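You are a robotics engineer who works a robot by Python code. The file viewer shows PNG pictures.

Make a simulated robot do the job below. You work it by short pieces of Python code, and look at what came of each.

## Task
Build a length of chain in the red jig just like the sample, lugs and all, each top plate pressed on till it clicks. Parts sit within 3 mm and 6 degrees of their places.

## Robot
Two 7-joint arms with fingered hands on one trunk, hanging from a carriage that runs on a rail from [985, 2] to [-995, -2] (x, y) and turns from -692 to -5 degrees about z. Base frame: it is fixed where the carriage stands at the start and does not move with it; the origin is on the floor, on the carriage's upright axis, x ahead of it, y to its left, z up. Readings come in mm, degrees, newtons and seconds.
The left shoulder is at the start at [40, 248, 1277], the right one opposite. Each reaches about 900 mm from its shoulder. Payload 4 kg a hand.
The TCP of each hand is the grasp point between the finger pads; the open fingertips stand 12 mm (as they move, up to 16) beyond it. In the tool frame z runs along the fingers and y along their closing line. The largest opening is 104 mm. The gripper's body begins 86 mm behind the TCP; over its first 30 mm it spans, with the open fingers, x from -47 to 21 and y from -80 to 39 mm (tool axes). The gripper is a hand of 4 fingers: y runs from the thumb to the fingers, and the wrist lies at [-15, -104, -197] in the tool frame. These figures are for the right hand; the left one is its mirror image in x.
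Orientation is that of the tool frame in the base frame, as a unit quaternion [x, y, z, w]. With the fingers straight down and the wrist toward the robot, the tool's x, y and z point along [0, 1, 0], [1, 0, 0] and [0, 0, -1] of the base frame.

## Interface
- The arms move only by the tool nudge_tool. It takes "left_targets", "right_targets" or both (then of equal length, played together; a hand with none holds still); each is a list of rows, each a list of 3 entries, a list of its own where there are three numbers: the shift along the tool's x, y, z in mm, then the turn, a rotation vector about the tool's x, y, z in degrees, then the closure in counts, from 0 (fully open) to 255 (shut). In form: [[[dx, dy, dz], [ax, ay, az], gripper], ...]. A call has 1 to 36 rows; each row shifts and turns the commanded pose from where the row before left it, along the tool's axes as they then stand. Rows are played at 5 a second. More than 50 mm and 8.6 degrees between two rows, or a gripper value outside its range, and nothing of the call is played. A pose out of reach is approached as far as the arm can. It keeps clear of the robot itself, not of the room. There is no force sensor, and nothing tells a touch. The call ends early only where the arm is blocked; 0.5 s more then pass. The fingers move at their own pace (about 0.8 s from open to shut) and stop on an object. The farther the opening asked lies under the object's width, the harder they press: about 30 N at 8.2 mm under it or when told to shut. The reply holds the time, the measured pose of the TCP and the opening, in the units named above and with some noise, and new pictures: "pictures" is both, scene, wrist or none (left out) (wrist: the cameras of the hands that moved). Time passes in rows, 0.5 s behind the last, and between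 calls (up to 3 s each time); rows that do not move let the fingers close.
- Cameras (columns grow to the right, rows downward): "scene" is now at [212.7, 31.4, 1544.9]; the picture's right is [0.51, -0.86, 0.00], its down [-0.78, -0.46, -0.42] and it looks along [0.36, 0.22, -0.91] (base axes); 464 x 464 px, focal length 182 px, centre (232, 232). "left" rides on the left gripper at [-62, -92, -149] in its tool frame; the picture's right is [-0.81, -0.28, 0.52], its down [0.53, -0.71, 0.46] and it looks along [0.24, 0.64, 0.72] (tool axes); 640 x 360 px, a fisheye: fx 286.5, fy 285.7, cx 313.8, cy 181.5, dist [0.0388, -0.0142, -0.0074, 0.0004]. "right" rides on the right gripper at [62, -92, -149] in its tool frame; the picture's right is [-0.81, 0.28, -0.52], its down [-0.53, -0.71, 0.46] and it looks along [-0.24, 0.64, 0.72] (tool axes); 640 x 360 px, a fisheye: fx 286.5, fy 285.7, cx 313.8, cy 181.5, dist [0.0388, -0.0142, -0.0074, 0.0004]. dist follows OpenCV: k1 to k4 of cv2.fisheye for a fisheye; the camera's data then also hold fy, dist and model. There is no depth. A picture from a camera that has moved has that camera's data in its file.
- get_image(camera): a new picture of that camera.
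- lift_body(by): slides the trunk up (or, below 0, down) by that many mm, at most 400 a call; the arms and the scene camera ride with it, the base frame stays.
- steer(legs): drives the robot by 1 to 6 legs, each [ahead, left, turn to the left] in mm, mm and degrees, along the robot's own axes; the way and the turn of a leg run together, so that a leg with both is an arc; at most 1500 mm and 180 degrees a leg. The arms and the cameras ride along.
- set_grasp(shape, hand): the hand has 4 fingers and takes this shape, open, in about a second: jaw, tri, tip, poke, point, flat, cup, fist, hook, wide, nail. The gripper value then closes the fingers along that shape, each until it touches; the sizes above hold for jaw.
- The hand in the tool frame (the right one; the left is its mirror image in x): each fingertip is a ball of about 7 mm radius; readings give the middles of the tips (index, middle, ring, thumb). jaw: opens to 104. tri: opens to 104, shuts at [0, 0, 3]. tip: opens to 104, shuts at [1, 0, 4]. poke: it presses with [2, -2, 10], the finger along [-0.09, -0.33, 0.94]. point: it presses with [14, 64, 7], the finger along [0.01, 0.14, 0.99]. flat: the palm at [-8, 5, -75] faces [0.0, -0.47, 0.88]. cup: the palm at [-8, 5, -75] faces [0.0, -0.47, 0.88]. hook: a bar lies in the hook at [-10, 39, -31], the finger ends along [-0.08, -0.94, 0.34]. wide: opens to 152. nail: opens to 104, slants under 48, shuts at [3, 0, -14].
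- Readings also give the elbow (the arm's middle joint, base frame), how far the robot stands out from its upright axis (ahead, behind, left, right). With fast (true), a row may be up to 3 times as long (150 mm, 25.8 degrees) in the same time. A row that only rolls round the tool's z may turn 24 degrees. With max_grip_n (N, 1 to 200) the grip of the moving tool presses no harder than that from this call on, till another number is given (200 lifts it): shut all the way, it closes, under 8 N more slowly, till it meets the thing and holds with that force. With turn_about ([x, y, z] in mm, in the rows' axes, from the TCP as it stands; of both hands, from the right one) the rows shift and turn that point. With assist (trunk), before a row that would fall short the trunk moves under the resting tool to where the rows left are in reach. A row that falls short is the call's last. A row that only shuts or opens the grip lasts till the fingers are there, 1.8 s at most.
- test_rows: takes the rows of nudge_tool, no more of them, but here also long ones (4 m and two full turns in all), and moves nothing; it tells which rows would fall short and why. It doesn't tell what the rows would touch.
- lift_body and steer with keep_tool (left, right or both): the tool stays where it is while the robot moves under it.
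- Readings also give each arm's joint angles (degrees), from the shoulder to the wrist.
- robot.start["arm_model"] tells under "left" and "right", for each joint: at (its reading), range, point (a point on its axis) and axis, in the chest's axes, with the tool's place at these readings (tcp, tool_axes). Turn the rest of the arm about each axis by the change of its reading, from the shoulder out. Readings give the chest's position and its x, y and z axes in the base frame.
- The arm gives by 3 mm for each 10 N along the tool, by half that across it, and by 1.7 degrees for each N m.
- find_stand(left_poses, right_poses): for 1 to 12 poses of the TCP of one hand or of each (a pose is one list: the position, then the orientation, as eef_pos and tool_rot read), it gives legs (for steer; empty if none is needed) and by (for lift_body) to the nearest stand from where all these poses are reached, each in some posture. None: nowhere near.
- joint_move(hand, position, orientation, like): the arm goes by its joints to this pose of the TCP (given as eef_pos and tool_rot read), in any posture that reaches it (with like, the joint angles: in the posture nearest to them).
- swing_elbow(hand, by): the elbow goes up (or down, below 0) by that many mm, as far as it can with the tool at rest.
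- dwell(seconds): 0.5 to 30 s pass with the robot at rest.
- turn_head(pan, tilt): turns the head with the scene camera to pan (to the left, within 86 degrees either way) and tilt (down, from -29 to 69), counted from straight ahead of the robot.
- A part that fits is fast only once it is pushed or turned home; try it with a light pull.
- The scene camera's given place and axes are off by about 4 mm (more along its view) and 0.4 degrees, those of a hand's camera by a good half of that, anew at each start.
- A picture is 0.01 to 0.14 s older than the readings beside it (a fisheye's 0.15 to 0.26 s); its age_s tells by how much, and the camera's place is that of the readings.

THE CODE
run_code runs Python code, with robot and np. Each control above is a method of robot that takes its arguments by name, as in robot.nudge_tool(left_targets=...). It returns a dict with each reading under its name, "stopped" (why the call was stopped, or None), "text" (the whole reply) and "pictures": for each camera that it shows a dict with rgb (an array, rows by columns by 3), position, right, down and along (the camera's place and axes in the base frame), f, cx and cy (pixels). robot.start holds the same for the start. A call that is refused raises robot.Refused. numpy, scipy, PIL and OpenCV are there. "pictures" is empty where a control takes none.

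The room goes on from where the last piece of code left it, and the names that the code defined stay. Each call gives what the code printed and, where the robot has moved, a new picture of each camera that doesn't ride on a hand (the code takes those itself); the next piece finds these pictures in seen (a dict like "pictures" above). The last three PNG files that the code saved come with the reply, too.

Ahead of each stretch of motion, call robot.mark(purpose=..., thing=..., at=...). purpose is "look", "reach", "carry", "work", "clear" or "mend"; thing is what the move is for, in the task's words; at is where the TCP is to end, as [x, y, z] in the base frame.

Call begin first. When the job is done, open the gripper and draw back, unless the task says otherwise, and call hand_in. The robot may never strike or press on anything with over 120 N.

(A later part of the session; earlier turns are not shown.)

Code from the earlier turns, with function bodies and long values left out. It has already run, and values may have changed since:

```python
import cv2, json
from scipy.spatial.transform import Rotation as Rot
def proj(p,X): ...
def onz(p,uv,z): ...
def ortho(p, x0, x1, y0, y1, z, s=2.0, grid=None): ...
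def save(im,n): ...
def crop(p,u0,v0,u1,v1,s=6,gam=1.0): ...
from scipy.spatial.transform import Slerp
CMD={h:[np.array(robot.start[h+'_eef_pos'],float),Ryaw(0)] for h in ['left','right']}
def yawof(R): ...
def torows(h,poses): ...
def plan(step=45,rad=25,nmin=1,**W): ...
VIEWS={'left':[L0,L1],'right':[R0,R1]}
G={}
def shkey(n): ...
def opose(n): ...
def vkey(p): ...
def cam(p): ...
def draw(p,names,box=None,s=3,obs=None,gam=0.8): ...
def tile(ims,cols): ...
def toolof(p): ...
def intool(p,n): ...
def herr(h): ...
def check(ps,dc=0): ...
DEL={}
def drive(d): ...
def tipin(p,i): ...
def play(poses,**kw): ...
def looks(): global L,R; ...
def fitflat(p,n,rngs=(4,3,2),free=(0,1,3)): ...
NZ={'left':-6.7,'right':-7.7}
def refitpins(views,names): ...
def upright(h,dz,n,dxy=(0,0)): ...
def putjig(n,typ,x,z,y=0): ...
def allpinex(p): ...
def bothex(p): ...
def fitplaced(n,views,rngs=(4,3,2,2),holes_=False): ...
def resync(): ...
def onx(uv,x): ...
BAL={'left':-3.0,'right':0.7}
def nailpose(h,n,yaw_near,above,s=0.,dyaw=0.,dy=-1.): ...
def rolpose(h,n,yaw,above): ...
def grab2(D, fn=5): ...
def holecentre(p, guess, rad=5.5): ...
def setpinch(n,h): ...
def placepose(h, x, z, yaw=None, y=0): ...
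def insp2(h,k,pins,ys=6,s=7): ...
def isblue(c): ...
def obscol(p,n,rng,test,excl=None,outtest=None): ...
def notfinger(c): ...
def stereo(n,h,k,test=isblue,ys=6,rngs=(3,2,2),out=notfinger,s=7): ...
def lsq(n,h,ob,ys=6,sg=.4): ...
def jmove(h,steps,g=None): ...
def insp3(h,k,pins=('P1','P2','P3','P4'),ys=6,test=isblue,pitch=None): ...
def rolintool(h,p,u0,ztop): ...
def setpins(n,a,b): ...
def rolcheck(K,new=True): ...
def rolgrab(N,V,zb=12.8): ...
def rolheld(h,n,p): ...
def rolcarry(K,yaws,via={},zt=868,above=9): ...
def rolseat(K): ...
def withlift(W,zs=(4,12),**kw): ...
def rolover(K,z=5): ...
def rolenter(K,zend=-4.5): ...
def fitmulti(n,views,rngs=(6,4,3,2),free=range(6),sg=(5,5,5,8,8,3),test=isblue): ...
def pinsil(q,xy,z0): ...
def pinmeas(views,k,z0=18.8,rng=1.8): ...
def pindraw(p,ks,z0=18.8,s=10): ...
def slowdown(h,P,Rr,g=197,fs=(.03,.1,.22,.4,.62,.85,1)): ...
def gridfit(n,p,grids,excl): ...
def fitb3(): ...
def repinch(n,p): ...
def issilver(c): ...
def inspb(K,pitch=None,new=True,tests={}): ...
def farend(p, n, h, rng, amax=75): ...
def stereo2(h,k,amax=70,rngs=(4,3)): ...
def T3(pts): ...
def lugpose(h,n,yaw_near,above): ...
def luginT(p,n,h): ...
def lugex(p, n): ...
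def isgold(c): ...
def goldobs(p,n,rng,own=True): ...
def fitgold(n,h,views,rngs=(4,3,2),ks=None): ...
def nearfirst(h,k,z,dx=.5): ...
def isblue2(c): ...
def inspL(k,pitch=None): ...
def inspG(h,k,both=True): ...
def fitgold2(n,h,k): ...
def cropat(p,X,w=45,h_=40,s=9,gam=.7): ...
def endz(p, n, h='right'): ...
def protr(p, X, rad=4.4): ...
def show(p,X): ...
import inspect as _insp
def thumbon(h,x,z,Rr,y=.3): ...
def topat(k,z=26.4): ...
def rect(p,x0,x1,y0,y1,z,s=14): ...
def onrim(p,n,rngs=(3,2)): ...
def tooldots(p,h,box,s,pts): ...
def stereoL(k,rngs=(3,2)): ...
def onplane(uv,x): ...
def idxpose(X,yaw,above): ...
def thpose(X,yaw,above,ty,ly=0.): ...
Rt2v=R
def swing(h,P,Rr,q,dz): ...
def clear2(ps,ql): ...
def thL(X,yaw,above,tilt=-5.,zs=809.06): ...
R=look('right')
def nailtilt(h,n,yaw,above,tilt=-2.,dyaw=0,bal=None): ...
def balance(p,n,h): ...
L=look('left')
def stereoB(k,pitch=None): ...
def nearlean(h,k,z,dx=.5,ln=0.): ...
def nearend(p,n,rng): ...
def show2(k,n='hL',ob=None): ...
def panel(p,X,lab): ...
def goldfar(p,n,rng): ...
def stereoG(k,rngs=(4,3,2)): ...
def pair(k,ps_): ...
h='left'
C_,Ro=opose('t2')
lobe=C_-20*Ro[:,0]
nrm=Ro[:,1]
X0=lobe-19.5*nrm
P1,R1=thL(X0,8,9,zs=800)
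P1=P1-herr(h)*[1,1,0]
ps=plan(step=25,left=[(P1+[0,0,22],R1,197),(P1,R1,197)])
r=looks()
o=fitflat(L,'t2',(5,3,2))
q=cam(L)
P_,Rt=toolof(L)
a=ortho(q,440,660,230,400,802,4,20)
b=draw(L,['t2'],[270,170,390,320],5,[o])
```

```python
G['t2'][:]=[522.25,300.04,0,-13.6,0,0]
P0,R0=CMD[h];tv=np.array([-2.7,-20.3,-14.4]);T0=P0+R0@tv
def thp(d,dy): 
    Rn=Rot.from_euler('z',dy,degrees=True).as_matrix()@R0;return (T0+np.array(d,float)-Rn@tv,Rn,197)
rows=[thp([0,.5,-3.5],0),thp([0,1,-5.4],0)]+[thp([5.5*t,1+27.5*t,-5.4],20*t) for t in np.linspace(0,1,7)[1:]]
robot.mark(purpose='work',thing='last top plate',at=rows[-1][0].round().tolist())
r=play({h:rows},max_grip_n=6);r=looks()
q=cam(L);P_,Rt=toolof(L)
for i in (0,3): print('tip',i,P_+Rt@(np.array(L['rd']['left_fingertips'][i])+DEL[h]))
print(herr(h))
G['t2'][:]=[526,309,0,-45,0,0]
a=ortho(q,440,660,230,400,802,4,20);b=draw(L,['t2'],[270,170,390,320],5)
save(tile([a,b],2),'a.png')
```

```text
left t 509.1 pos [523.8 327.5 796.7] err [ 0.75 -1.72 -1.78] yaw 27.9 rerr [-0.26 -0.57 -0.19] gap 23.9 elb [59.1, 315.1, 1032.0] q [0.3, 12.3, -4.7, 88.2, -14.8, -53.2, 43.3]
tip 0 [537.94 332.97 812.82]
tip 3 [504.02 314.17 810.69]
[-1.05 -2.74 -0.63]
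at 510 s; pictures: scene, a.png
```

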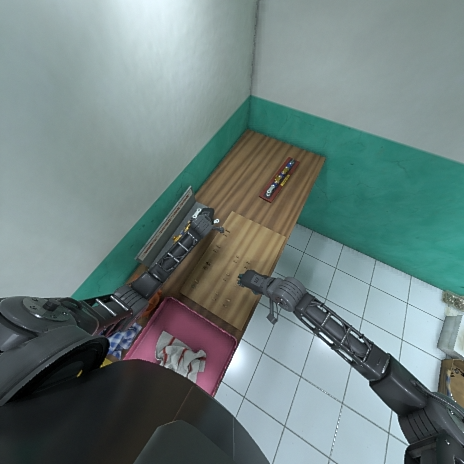

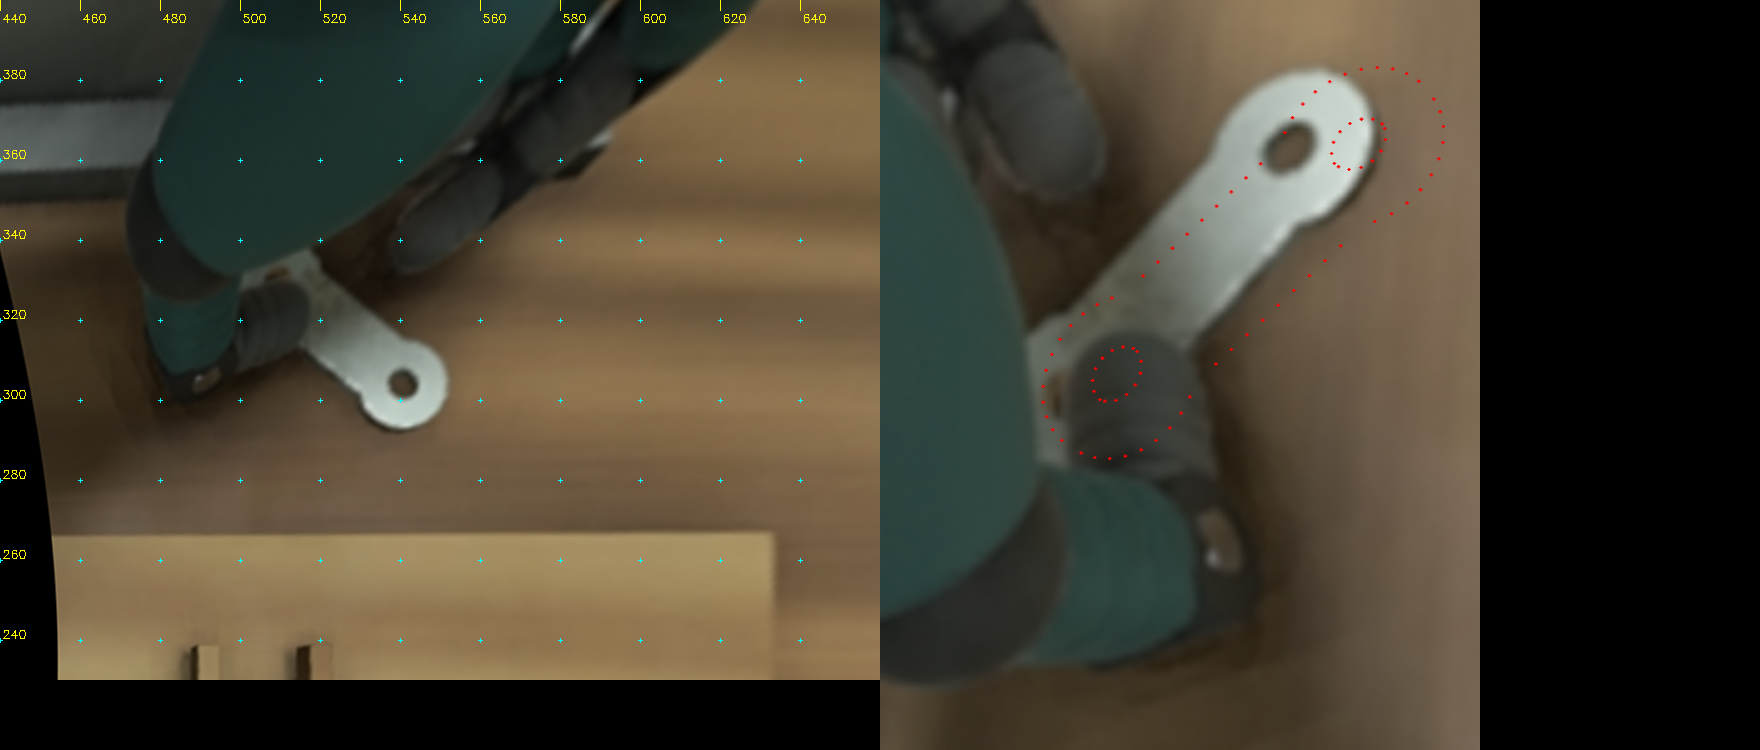

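```python
G['t2'][:]=[525.2,316.7,0,-39,0,0]
o=fitflat(L,'t2',(5,3,2));g1=G['t2'].copy();o=fitflat(L,'t2',(3,2),free=(0,1,2,3));G['t2'][:]=g1
b=draw(L,['t2'],[270,170,390,320],6,[o]);save(b,'a.png')
Pn,Rn=nailtilt(h,'t2',50,8,dyaw=-3);print(Pn,yawof(Rn),'IP',Pn+Rn@[-3,-41,-20],'index knuckle',Pn+Rn@[-1,55,-45])
```

```text
t2 [525.6  316.99   0.   -39.72   0.     0.  ] 54 0.13
t2 [524.44 315.98   1.79 -39.78   0.     0.  ] 54 0.1
[524.17 320.82 801.34] 47.27809491768328 IP [498.1  288.16 819.9 ] index knuckle [561.13 359.36 848.23]
at 510 s; pictures: a.png
```

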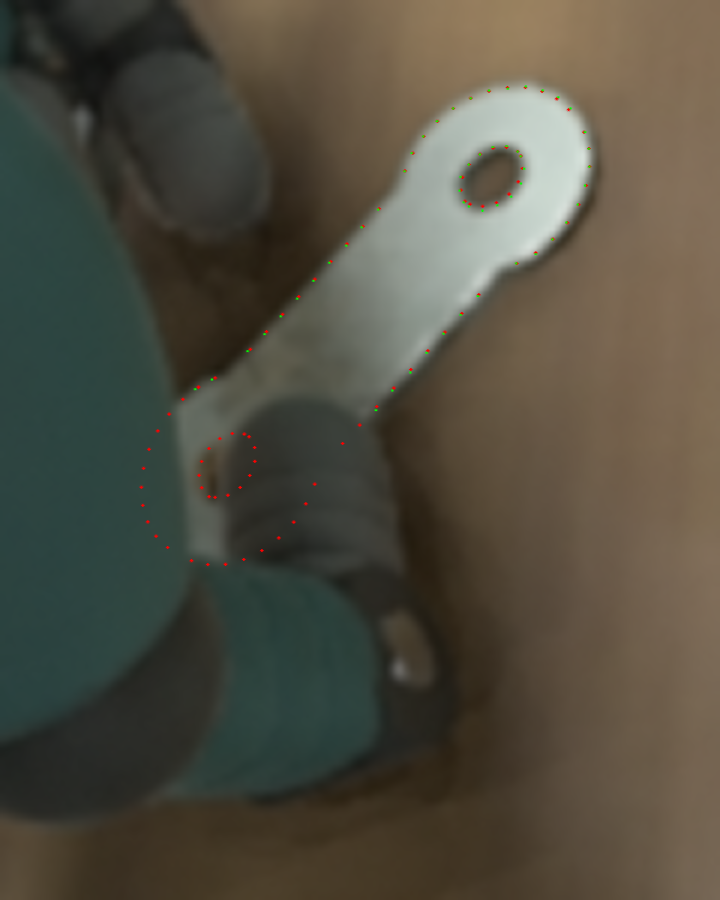

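```python
S=robot.get_image(camera='scene')['pictures']['scene']
save(tile([crop(R,380,40,530,190,6,.7),crop(S,160,180,250,270,10,.8)],2),'a.png')
save(cv2.resize(L['rgb'],None,fx=2,fy=2,interpolation=cv2.INTER_CUBIC),'b.png')
print([k for k in G.keys() if isinstance(k,str) and not k.startswith(('v','sh'))])
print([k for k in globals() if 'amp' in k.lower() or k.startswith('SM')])
```

```text
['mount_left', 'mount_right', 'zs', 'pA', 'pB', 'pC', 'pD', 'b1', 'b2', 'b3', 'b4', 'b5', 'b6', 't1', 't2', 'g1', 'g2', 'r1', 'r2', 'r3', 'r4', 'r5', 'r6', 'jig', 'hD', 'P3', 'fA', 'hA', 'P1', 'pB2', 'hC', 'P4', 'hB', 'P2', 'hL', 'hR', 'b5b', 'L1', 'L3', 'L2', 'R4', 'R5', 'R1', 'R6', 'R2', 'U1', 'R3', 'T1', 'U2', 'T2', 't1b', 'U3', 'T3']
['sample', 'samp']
at 510 s; pictures: a.png, b.png
```

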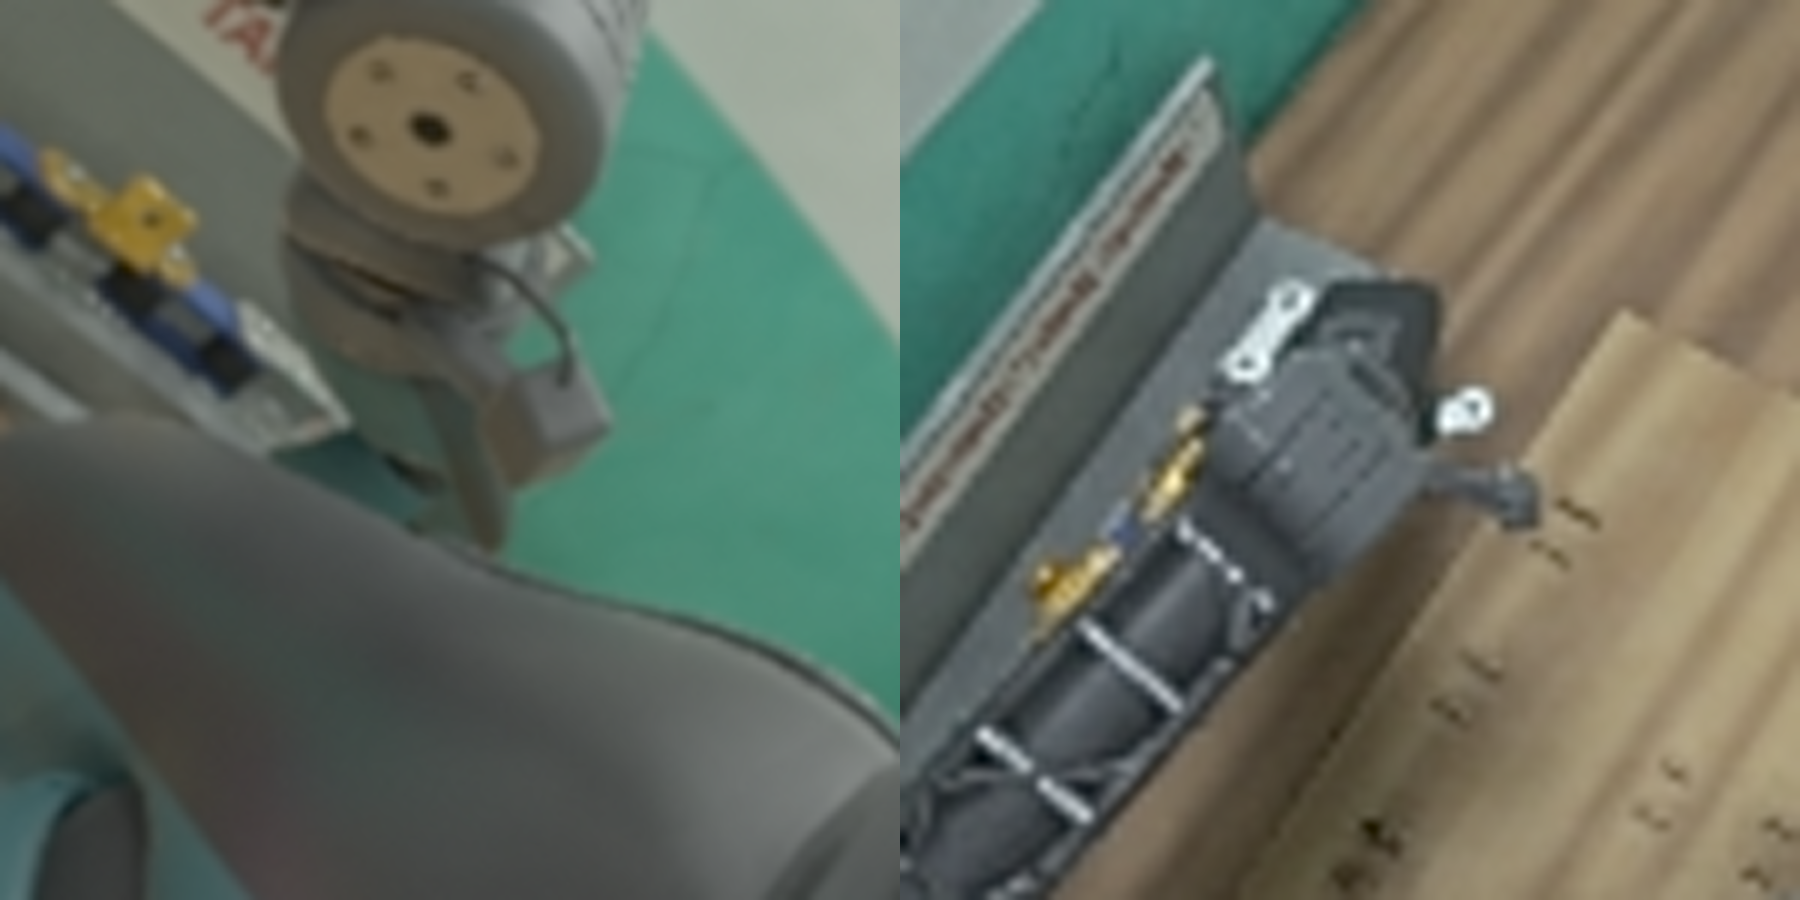

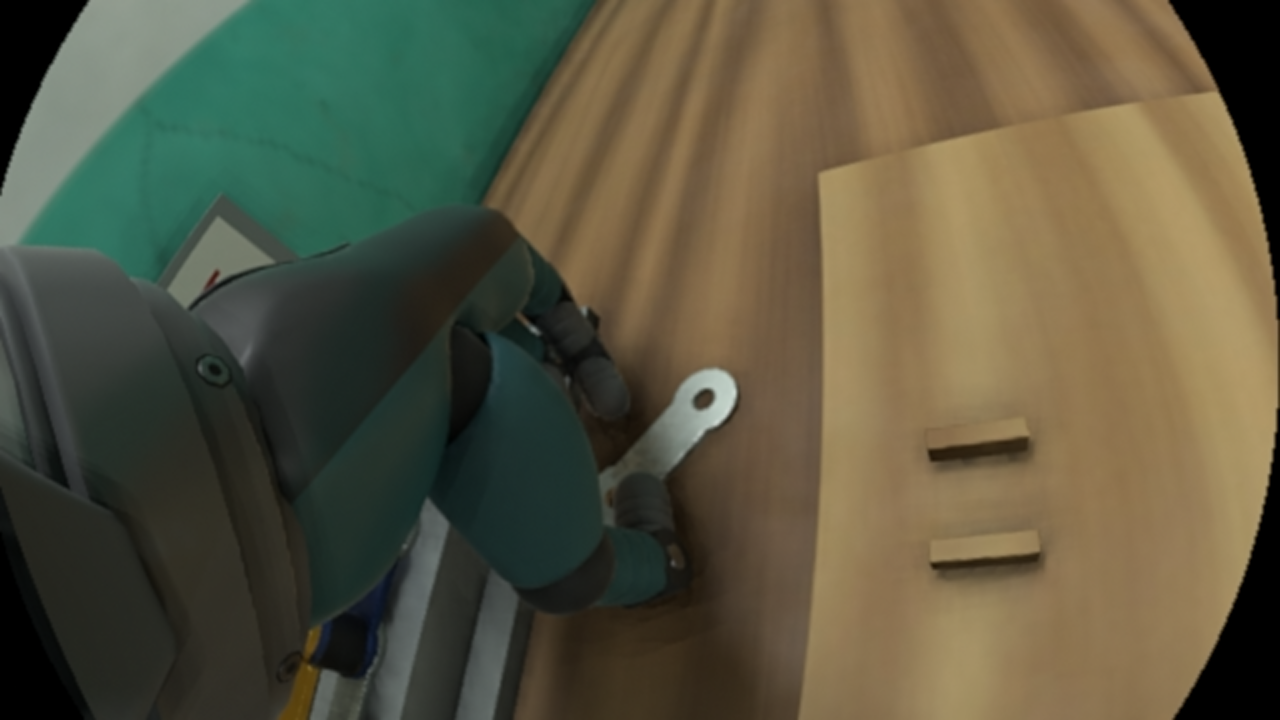

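```python
qr=cam(R);ql_=cam(L)
for z in (830,840,850,860,870):
    print(z,'R',onz(qr,np.array([423.2,93.2]),z).round(),onz(qr,np.array([433.7,104.8]),z).round(),'S',onz(S,np.array([194,215.7]),z).round(),onz(S,np.array([198.5,209.5]),z).round())
# block's upper front edge in L
for z in (820,825,830,835,840): print(z,onz(ql_,np.array([212,310.]),z).round(),onz(ql_,np.array([204,350.]),z).round())
print('foot',onz(ql_,np.array([240,305.]),808).round(),onz(ql_,np.array([229,350.]),808).round())
```

```text
830 R [522. 474. 830.] [554. 462. 830.] S [496. 414. 830.] [537. 415. 830.]
840 R [508. 446. 840.] [539. 435. 840.] S [492. 409. 840.] [533. 410. 840.]
850 R [495. 419. 850.] [523. 409. 850.] S [488. 404. 850.] [529. 405. 850.]
860 R [481. 392. 860.] [508. 382. 860.] S [485. 399. 860.] [524. 400. 860.]
870 R [467. 364. 870.] [493. 355. 870.] S [481. 395. 870.] [520. 395. 870.]
820 [459. 378. 820.] [433. 376. 820.]
825 [459. 372. 825.] [434. 369. 825.]
830 [459. 365. 830.] [435. 363. 830.]
835 [459. 359. 835.] [436. 356. 835.]
840 [459. 352. 840.] [437. 350. 840.]
foot [467. 368. 808.] [438. 367. 808.]
at 510 s; pictures: none, as the robot has not moved
```

```python
cand=[]
for p in VIEWS['right']:
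    rd=p['rd']
    if rd.get('left_shape')!='nail': continue
    Pl=np.array(rd['left_eef_pos']);Rl=Rot.from_quat(rd['left_tool_rot']).as_matrix()
    c=Rl.T@(p['position']-Pl);X=Pl+Rl@[20,10,-45];uv=proj(p,X)
    if 30<uv[0]<610 and 20<uv[1]<340 and (X-p['position'])@p['along']>0: cand.append((p['id'],rd['t'],c.round(),uv.round(),rd['left_finger_gap']))
for c in cand: print(c)
```

```text
Traceback (most recent call last):
  File "code295", line 4, in <module>
    rd=p['rd']
       ~^^^^^^
KeyError: 'rd'
at 510 s; pictures: none, as the robot has not moved
```

```python
cand=[]
for p in VIEWS['right']:
    rd=p.get('rd')
    if not rd or rd.get('left_shape')!='nail': continue
    Pl=np.array(rd['left_eef_pos']);Rl=Rot.from_quat(rd['left_tool_rot']).as_matrix()
    c=Rl.T@(p['position']-Pl);X=Pl+Rl@[20,10,-45];uv=proj(p,X)
    if 30<uv[0]<610 and 20<uv[1]<340 and (X-p['position'])@p['along']>0 and (uv[1]<115 or uv[0]<290): cand.append((p['id'],rd['t'],c.round().tolist(),uv.round().tolist(),rd['left_finger_gap']))
for c in cand: print(c)
```

```text
(86, 276.2, [-114.0, 70.0, -152.0], [114.0, 34.0], 91.1)
(92, 292.2, [-160.0, 20.0, -174.0], [141.0, 33.0], 23.1)
(93, 294.7, [-161.0, 21.0, -180.0], [138.0, 38.0], 12.6)
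(100, 321.1, [-121.0, -36.0, -186.0], [183.0, 84.0], 23.1)
(101, 323.8, [-122.0, -42.0, -178.0], [194.0, 76.0], 11.7)
(102, 326.0, [-142.0, -43.0, -183.0], [190.0, 63.0], 22.8)
(103, 327.6, [-141.0, -41.0, -184.0], [187.0, 64.0], 12.6)
(104, 330.5, [-143.0, -41.0, -183.0], [187.0, 60.0], 10.4)
(121, 378.1, [-399.0, -27.0, -160.0], [447.0, 95.0], 22.9)
(170, 505.0, [-305.0, -289.0, -157.0], [464.0, 113.0], 23.9)
at 510 s; pictures: none, as the robot has not moved
```

```python
cand=[]
for p in VIEWS['left']:
    rd=p.get('rd')
    if not rd or rd.get('right_shape') not in('nail','tip','tri'): continue
    Pl=np.array(rd['right_eef_pos']);Rl=Rot.from_quat(rd['right_tool_rot']).as_matrix()
    c=Rl.T@(p['position']-Pl);X=Pl+Rl@[-20,10,-45];uv=proj(p,X)
    if 30<uv[0]<610 and 20<uv[1]<340 and (X-p['position'])@p['along']>0 and (uv[1]<115 or uv[0]>350): cand.append((p['id'],rd['t'],rd['right_shape'],c.round().tolist(),uv.round().tolist(),rd['right_finger_gap']))
for c in cand: print(c)
def toolplane(p,hh,ax,val,s=5):
    rd=p['rd'];Pl=np.array(rd[hh+'_eef_pos']);Rl=Rot.from_quat(rd[hh+'_tool_rot']).as_matrix()
    us=np.arange(-80,80,1/s);zs=np.arange(-120,20,1/s);U,Z=np.meshgrid(us,zs)
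    X=np.stack([np.full_like(U,val),U,Z],-1) if ax=='x' else np.stack([U,np.full_like(U,val),Z],-1)
    uv=proj(cam(p),X@Rl.T+Pl+[0,0,0]).astype(np.float32);im=cv2.remap(p['rgb'].astype(np.float32),uv[...,0],uv[...,1],cv2.INTER_CUBIC)
    im=(255*np.clip(im/255,0,1)**.55).astype(np.uint8).copy()
    for u in range(-80,80,20):
        cv2.putText(im,str(u),(int((u+80)*s),12),0,.45,(255,255,0),1)
        for z in range(-120,20,20): cv2.drawMarker(im,(int((u+80)*s),int((z+120)*s)),(0,255,255),cv2.MARKER_CROSS,7,1)
    for z in range(-120,20,20): cv2.putText(im,str(z),(2,int((z+120)*s)),0,.45,(255,255,0),1)
    return im
V=VIEWS['right']
save(tile([toolplane(V[121],'left','x',0),toolplane(V[170],'left','x',0),toolplane(V[170],'left','y',0),toolplane(V[92],'left','x',0)],2),'a.png')
```

```text
(8, 24.8, 'nail', [-99.0, 88.0, -152.0], [519.0, 78.0], 0.0)
(11, 30.4, 'nail', [-92.0, 98.0, -143.0], [493.0, 72.0], 0.0)
(12, 33.4, 'nail', [-93.0, 93.0, -171.0], [505.0, 116.0], 26.2)
(13, 35.4, 'nail', [-93.0, 81.0, -178.0], [520.0, 136.0], 26.2)
(14, 38.0, 'nail', [-84.0, 100.0, -181.0], [500.0, 128.0], 12.7)
(15, 39.7, 'nail', [-104.0, 93.0, -181.0], [512.0, 115.0], 7.0)
(16, 41.5, 'nail', [-106.0, 93.0, -178.0], [513.0, 111.0], 24.5)
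(17, 45.0, 'nail', [-112.0, 99.0, -175.0], [521.0, 97.0], 2.1)
(18, 46.1, 'nail', [-114.0, 98.0, -175.0], [525.0, 96.0], 2.1)
(19, 48.3, 'nail', [-105.0, 97.0, -140.0], [513.0, 56.0], 19.2)
(37, 139.3, 'nail', [-68.0, 87.0, -180.0], [509.0, 115.0], 11.0)
(38, 141.3, 'nail', [-78.0, 90.0, -187.0], [518.0, 125.0], 11.0)
(39, 143.0, 'nail', [-81.0, 87.0, -180.0], [524.0, 120.0], 11.0)
(40, 144.3, 'nail', [-62.0, 86.0, -190.0], [515.0, 128.0], 11.0)
(41, 145.8, 'nail', [-60.0, 89.0, -194.0], [512.0, 132.0], 10.5)
(42, 147.6, 'nail', [-63.0, 88.0, -183.0], [515.0, 118.0], 10.4)
(43, 150.1, 'nail', [-96.0, 91.0, -147.0], [524.0, 72.0], 3.1)
(44, 150.1, 'nail', [-96.0, 91.0, -147.0], [524.0, 72.0], 3.1)
(45, 153.0, 'nail', [-96.0, 87.0, -147.0], [530.0, 75.0], 24.1)
(50, 176.3, 'nail', [-98.0, 97.0, -158.0], [531.0, 82.0], 12.7)
(51, 178.1, 'nail', [-112.0, 93.0, -157.0], [550.0, 74.0], 12.7)
(52, 179.8, 'nail', [-112.0, 95.0, -166.0], [548.0, 84.0], 12.4)
(53, 181.2, 'nail', [-110.0, 96.0, -170.0], [545.0, 89.0], 12.3)
(54, 186.2, 'nail', [-92.0, 94.0, -152.0], [535.0, 82.0], 22.3)
(55, 187.9, 'nail', [-94.0, 92.0, -139.0], [542.0, 63.0], 22.3)
(56, 191.5, 'nail', [-95.0, 93.0, -163.0], [540.0, 96.0], 22.3)
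(59, 207.4, 'tri', [-57.0, 64.0, -152.0], [571.0, 176.0], 13.1)
(60, 209.3, 'tri', [-57.0, 65.0, -150.0], [573.0, 173.0], 13.0)
(61, 212.9, 'tri', [-59.0, 65.0, -152.0], [574.0, 175.0], 32.3)
(62, 216.8, 'tri', [-60.0, 64.0, -148.0], [593.0, 179.0], 34.9)
(63, 219.8, 'tri', [-62.0, 67.0, -141.0], [601.0, 162.0], 10.1)
(64, 225.3, 'tri', [-62.0, 56.0, -153.0], [585.0, 196.0], 11.0)
(65, 227.7, 'tri', [-61.0, 59.0, -150.0], [583.0, 186.0], 11.4)
(66, 229.4, 'tri', [-62.0, 65.0, -152.0], [581.0, 176.0], 11.4)
(67, 232.8, 'tri', [-61.0, 64.0, -153.0], [578.0, 178.0], 32.6)
(68, 240.6, 'nail', [-55.0, 66.0, -153.0], [592.0, 189.0], 97.2)
(69, 244.6, 'nail', [-66.0, 64.0, -163.0], [588.0, 191.0], 25.1)
(70, 247.4, 'nail', [-65.0, 59.0, -161.0], [590.0, 199.0], 13.1)
(71, 249.6, 'nail', [-66.0, 61.0, -164.0], [588.0, 199.0], 12.3)
(72, 255.6, 'nail', [-111.0, 83.0, -162.0], [555.0, 90.0], 12.3)
(73, 256.8, 'nail', [-120.0, 70.0, -175.0], [572.0, 114.0], 12.3)
(74, 258.4, 'nail', [-123.0, 70.0, -187.0], [572.0, 125.0], 12.3)
(75, 259.7, 'nail', [-121.0, 69.0, -191.0], [571.0, 131.0], 12.2)
(76, 263.7, 'nail', [-89.0, 62.0, -147.0], [587.0, 128.0], 22.3)
(77, 265.2, 'nail', [-88.0, 61.0, -134.0], [594.0, 110.0], 22.3)
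(78, 268.7, 'nail', [-87.0, 62.0, -155.0], [580.0, 142.0], 22.3)
(79, 276.2, 'nail', [230.0, -99.0, -149.0], [279.0, 37.0], 22.3)
(80, 280.6, 'nail', [246.0, -54.0, -155.0], [281.0, 42.0], 22.3)
(81, 283.4, 'nail', [246.0, -55.0, -151.0], [279.0, 40.0], 14.0)
(82, 285.4, 'nail', [248.0, -55.0, -149.0], [278.0, 39.0], 14.3)
(83, 287.9, 'nail', [246.0, -52.0, -151.0], [281.0, 38.0], 14.3)
(84, 289.8, 'nail', [250.0, -51.0, -154.0], [283.0, 38.0], 11.9)
(88, 304.8, 'nail', [-144.0, 85.0, -147.0], [575.0, 36.0], 12.0)
(89, 306.3, 'nail', [-123.0, 83.0, -158.0], [553.0, 69.0], 12.0)
(90, 307.8, 'nail', [-123.0, 83.0, -167.0], [548.0, 81.0], 11.8)
(91, 310.1, 'nail', [-125.0, 81.0, -144.0], [555.0, 48.0], 23.5)
(99, 341.7, 'tri', [-117.0, 82.0, -135.0], [564.0, 44.0], 0.0)
(100, 342.9, 'tri', [-114.0, 80.0, -123.0], [556.0, 24.0], 0.0)
(103, 348.8, 'tri', [-112.0, 78.0, -143.0], [557.0, 63.0], 0.0)
(104, 350.6, 'tri', [-110.0, 82.0, -151.0], [551.0, 75.0], 0.0)
(105, 353.4, 'tri', [-110.0, 80.0, -155.0], [552.0, 81.0], 16.9)
(106, 354.8, 'tri', [-111.0, 79.0, -156.0], [554.0, 80.0], 17.6)
(107, 358.2, 'tri', [-111.0, 82.0, -151.0], [551.0, 73.0], 0.1)
(108, 359.8, 'tri', [-111.0, 83.0, -147.0], [550.0, 66.0], 0.1)
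(112, 368.5, 'tri', [-197.0, 88.0, -163.0], [597.0, 23.0], 25.8)
(113, 370.9, 'tri', [-197.0, 90.0, -165.0], [595.0, 25.0], 0.8)
(114, 370.9, 'tri', [-197.0, 89.0, -164.0], [598.0, 24.0], 0.8)
(125, 409.0, 'nail', [-106.0, 93.0, -131.0], [569.0, 48.0], 24.1)
(126, 410.5, 'nail', [-107.0, 93.0, -123.0], [570.0, 25.0], 24.1)
(139, 442.7, 'nail', [-126.0, 90.0, -150.0], [547.0, 51.0], 24.1)
(142, 449.0, 'nail', [-122.0, 97.0, -138.0], [545.0, 38.0], 24.1)
(143, 453.1, 'nail', [-122.0, 97.0, -139.0], [547.0, 40.0], 24.1)
(144, 454.9, 'nail', [-144.0, 94.0, -123.0], [565.0, 22.0], 24.1)
(147, 463.0, 'tri', [-136.0, 75.0, -151.0], [582.0, 59.0], 13.9)
(148, 463.5, 'tri', [-136.0, 75.0, -151.0], [581.0, 59.0], 14.8)
(149, 465.5, 'tri', [-136.0, 71.0, -156.0], [586.0, 69.0], 14.3)
(150, 467.7, 'tri', [-136.0, 91.0, -164.0], [559.0, 63.0], 26.9)
(151, 469.4, 'tri', [-136.0, 87.0, -165.0], [564.0, 69.0], 12.6)
(152, 469.9, 'tri', [-136.0, 87.0, -165.0], [564.0, 69.0], 12.6)
(153, 471.2, 'tri', [-136.0, 87.0, -163.0], [565.0, 66.0], 12.7)
(154, 475.5, 'tri', [-135.0, 88.0, -143.0], [563.0, 36.0], 25.4)
(157, 483.6, 'tri', [-74.0, 108.0, -132.0], [459.0, 53.0], 0.0)
(158, 484.9, 'tri', [-84.0, 108.0, -138.0], [474.0, 59.0], 0.0)
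(159, 486.3, 'tri', [-83.0, 108.0, -143.0], [474.0, 67.0], 0.0)
(160, 488.5, 'tri', [-82.0, 109.0, -145.0], [471.0, 70.0], 15.5)
(161, 490.7, 'tri', [-84.0, 108.0, -149.0], [480.0, 79.0], 15.8)
(162, 493.3, 'tri', [-83.0, 108.0, -148.0], [475.0, 73.0], 0.0)
(163, 494.6, 'tri', [-84.0, 108.0, -144.0], [475.0, 66.0], 0.6)
at 510 s; pictures: a.png
```

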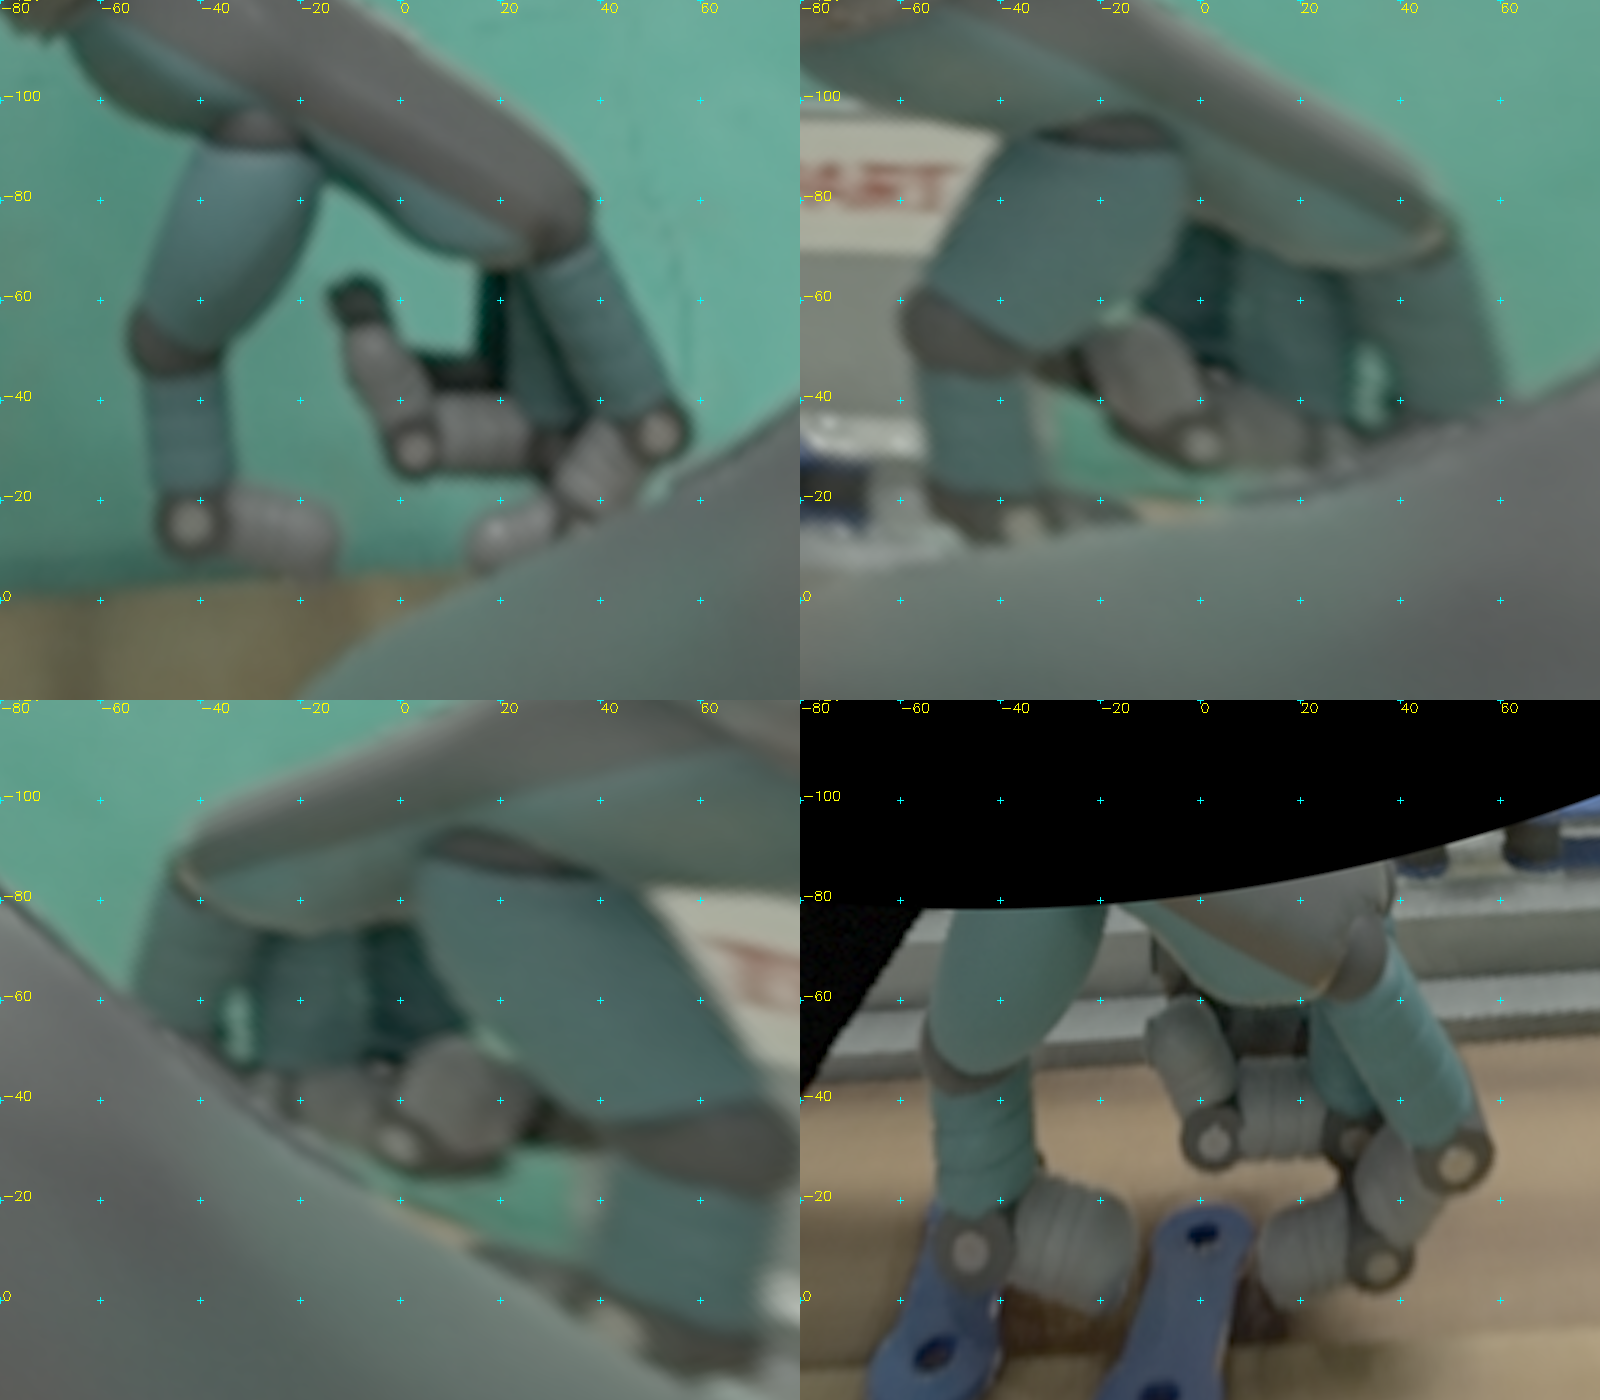

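```python
save(tile([ortho(cam(Rt2v),400,640,260,420,808,4,20),ortho(cam(L),400,640,260,420,808,4,20),ortho(cam(VIEWS['left'][-3]),400,640,260,420,808,4,20),ortho(cam(Rt2v),400,640,260,420,828,4,20)],2),'a.png')
```

```text
at 510 s; pictures: a.png
```

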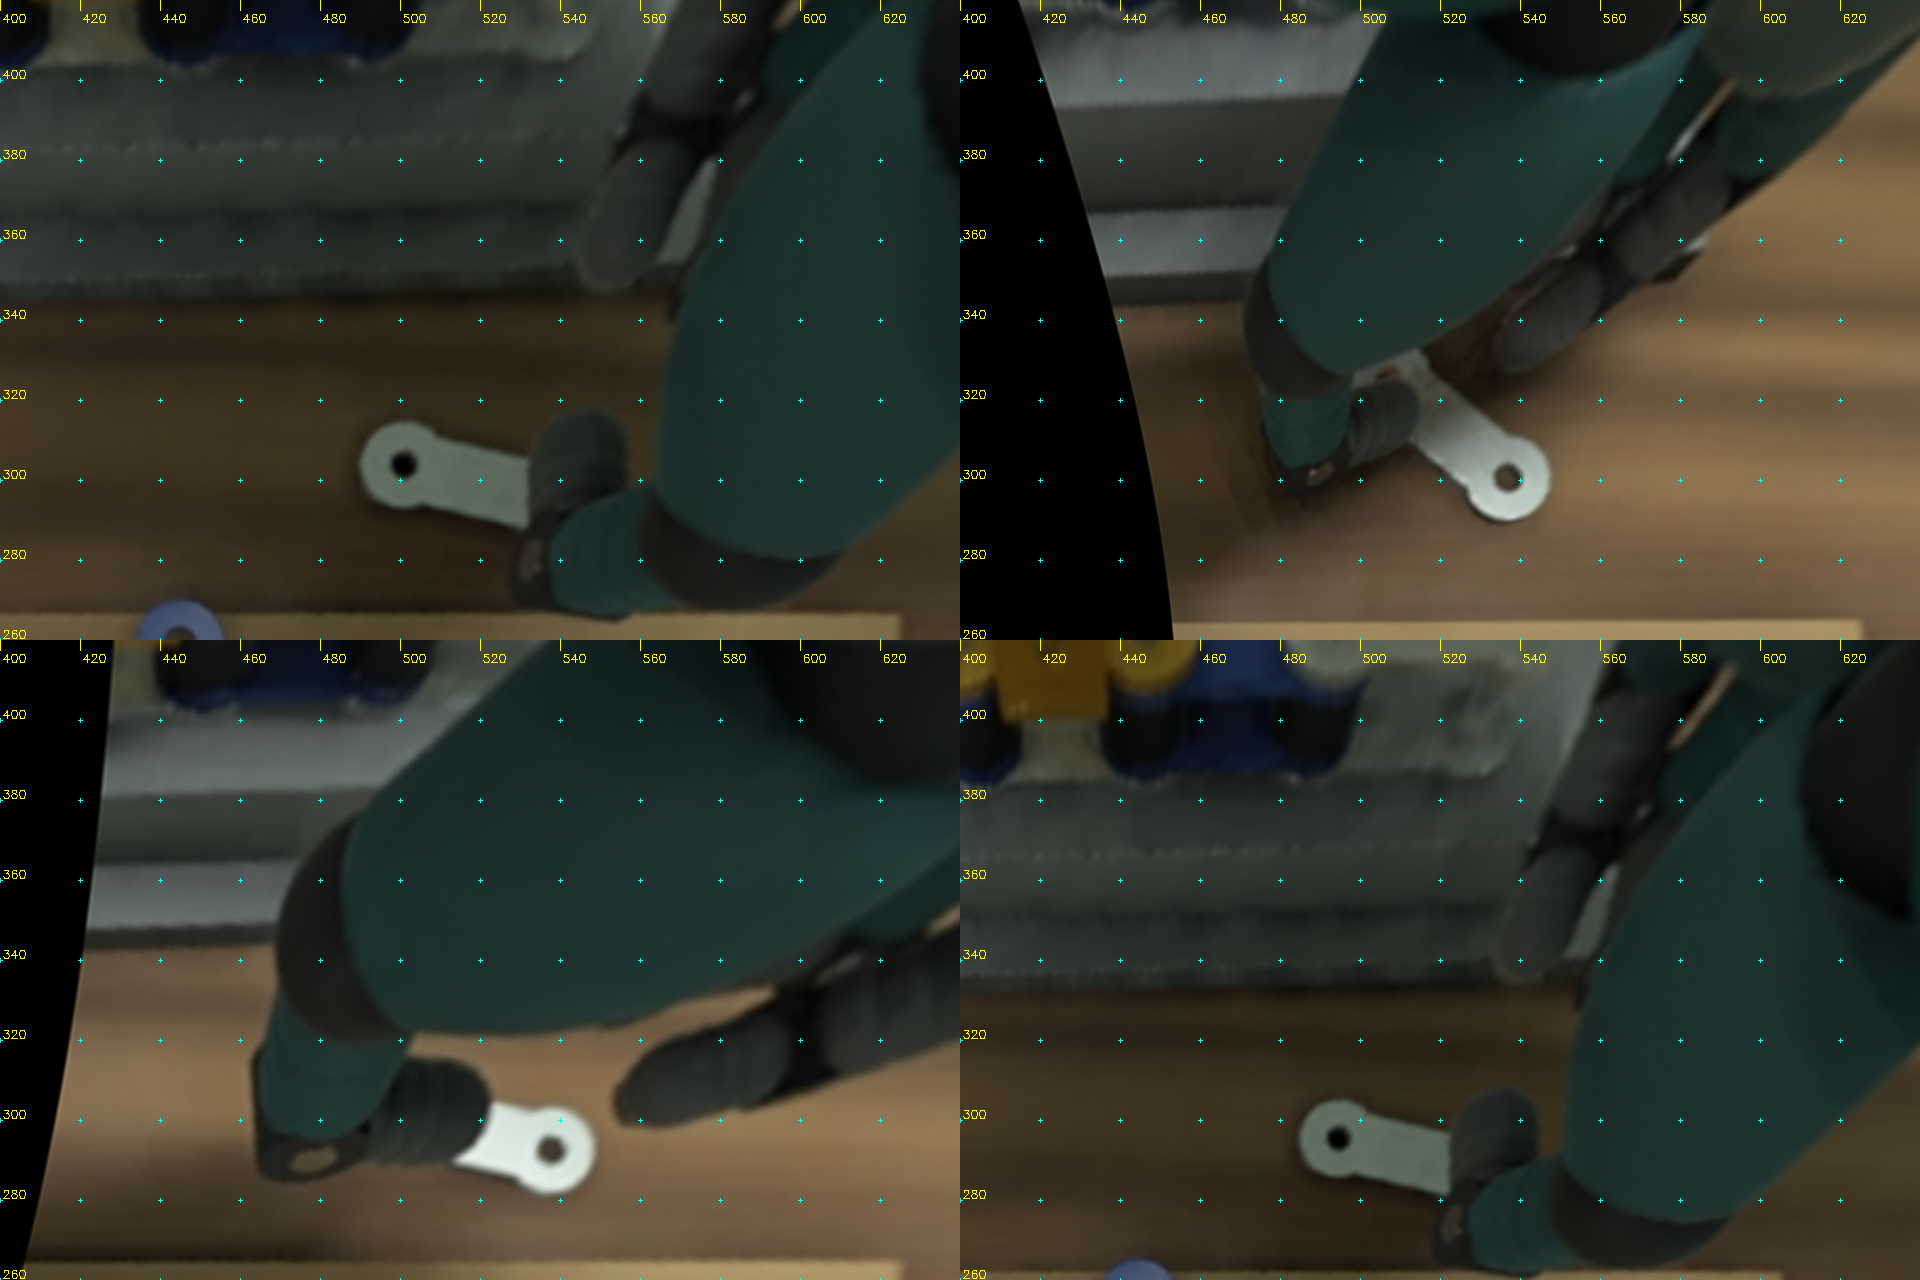

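```python
G['t2'][:]=[524.7,316.2,1.4,-39.75,0,0]
Pn,Rn=nailtilt(h,'t2',50,7.5,dyaw=-3);Pn=Pn-herr(h)+Rn@[0,-1.5,0]
P0,R0=CMD[h]
robot.mark(purpose='reach',thing='last top plate',at=Pn.round().tolist())
Rm=Slerp([0,1],Rot.from_matrix([R0,Rn]))([.12,.55]).as_matrix()
rows=[(P0+[-1,-2,5],Rm[0],197),(P0*.45+Pn*.55+[0,-1,5],Rm[1],197),(Pn+[0,0,1],Rn,197),(Pn,Rn,197)]
print([np.round(x[:2][0],1).tolist()+np.round(x[1],1).tolist() for x in torows(h,rows)])
r=play({h:rows},max_grip_n=6);r=looks()
o=balance(L,'t2',h)
b=draw(L,['t2'],[270,170,390,320],6,[o]);save(b,'a.png')
```

```text
[[-1.3, -1.4, -5.1, 0.4, 0.1, -2.3], [-3.3, -0.4, -2.4, 1.3, 0.5, -8.3], [-1.9, -1.5, 2.0, 1.3, 0.5, -8.6], [0.0, -0.0, 1.0, 0.0, 0.0, 0.0]]
Traceback (most recent call last):
  File "code299", line 9, in <module>
    r=play({h:rows},max_grip_n=6);r=looks()
  File "code59", line 8, in play
    return _play(poses,**kw)
  File "code6", line 52, in play
    r=robot.nudge_tool(**args,pictures='none',**kw)
Refused: row 3 steps farther than a row can; nothing moved
at 510 s; pictures: scene
```

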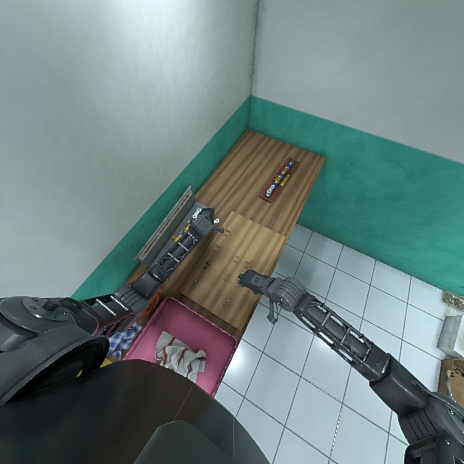

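```python
assert np.allclose(CMD[h][0],P0)
Rm=Slerp([0,1],Rot.from_matrix([R0,Rn]))([.12,.48,.84]).as_matrix()
rows=[(P0+[-1,-2,5],Rm[0],197),(P0*.5+Pn*.5+[0,-1,5],Rm[1],197),(P0*.15+Pn*.85+[0,0,2.5],Rm[2],197),(Pn,Rn,197)]
r=play({h:rows},max_grip_n=6);r=looks()
o=balance(L,'t2',h)
b=draw(L,['t2'],[270,170,390,320],6,[o]);save(b,'a.png')
```

```text
left t 510.7 pos [523.  319.8 800.8] err [-0.3  -1.87 -2.02] yaw 47.6 rerr [-0.29 -0.34  0.29] gap 24.2 elb [93.9, 310.5, 1033.7] q [6.3, 12.6, -11.2, 84.6, -21.3, -69.3, 65.8]
t2 [524.63 315.85   1.4  -39.87   0.     0.  ] 49 0.11
t2 [524.55 315.68   1.65 -39.86   0.     0.  ] 49 0.12
fixed z [-3.06 -0.49 -0.39] free z [-3.12 -0.65 -0.65] skew -2.6 24.2 [[-1.3, 19.1, -13.2], [8.6, -3.4, -46.5], [25.4, -7.0, -54.5], [-2.4, -20.3, -14.9]] herr [-0.66 -2.5  -1.79]
at 511 s; pictures: scene, a.png
```

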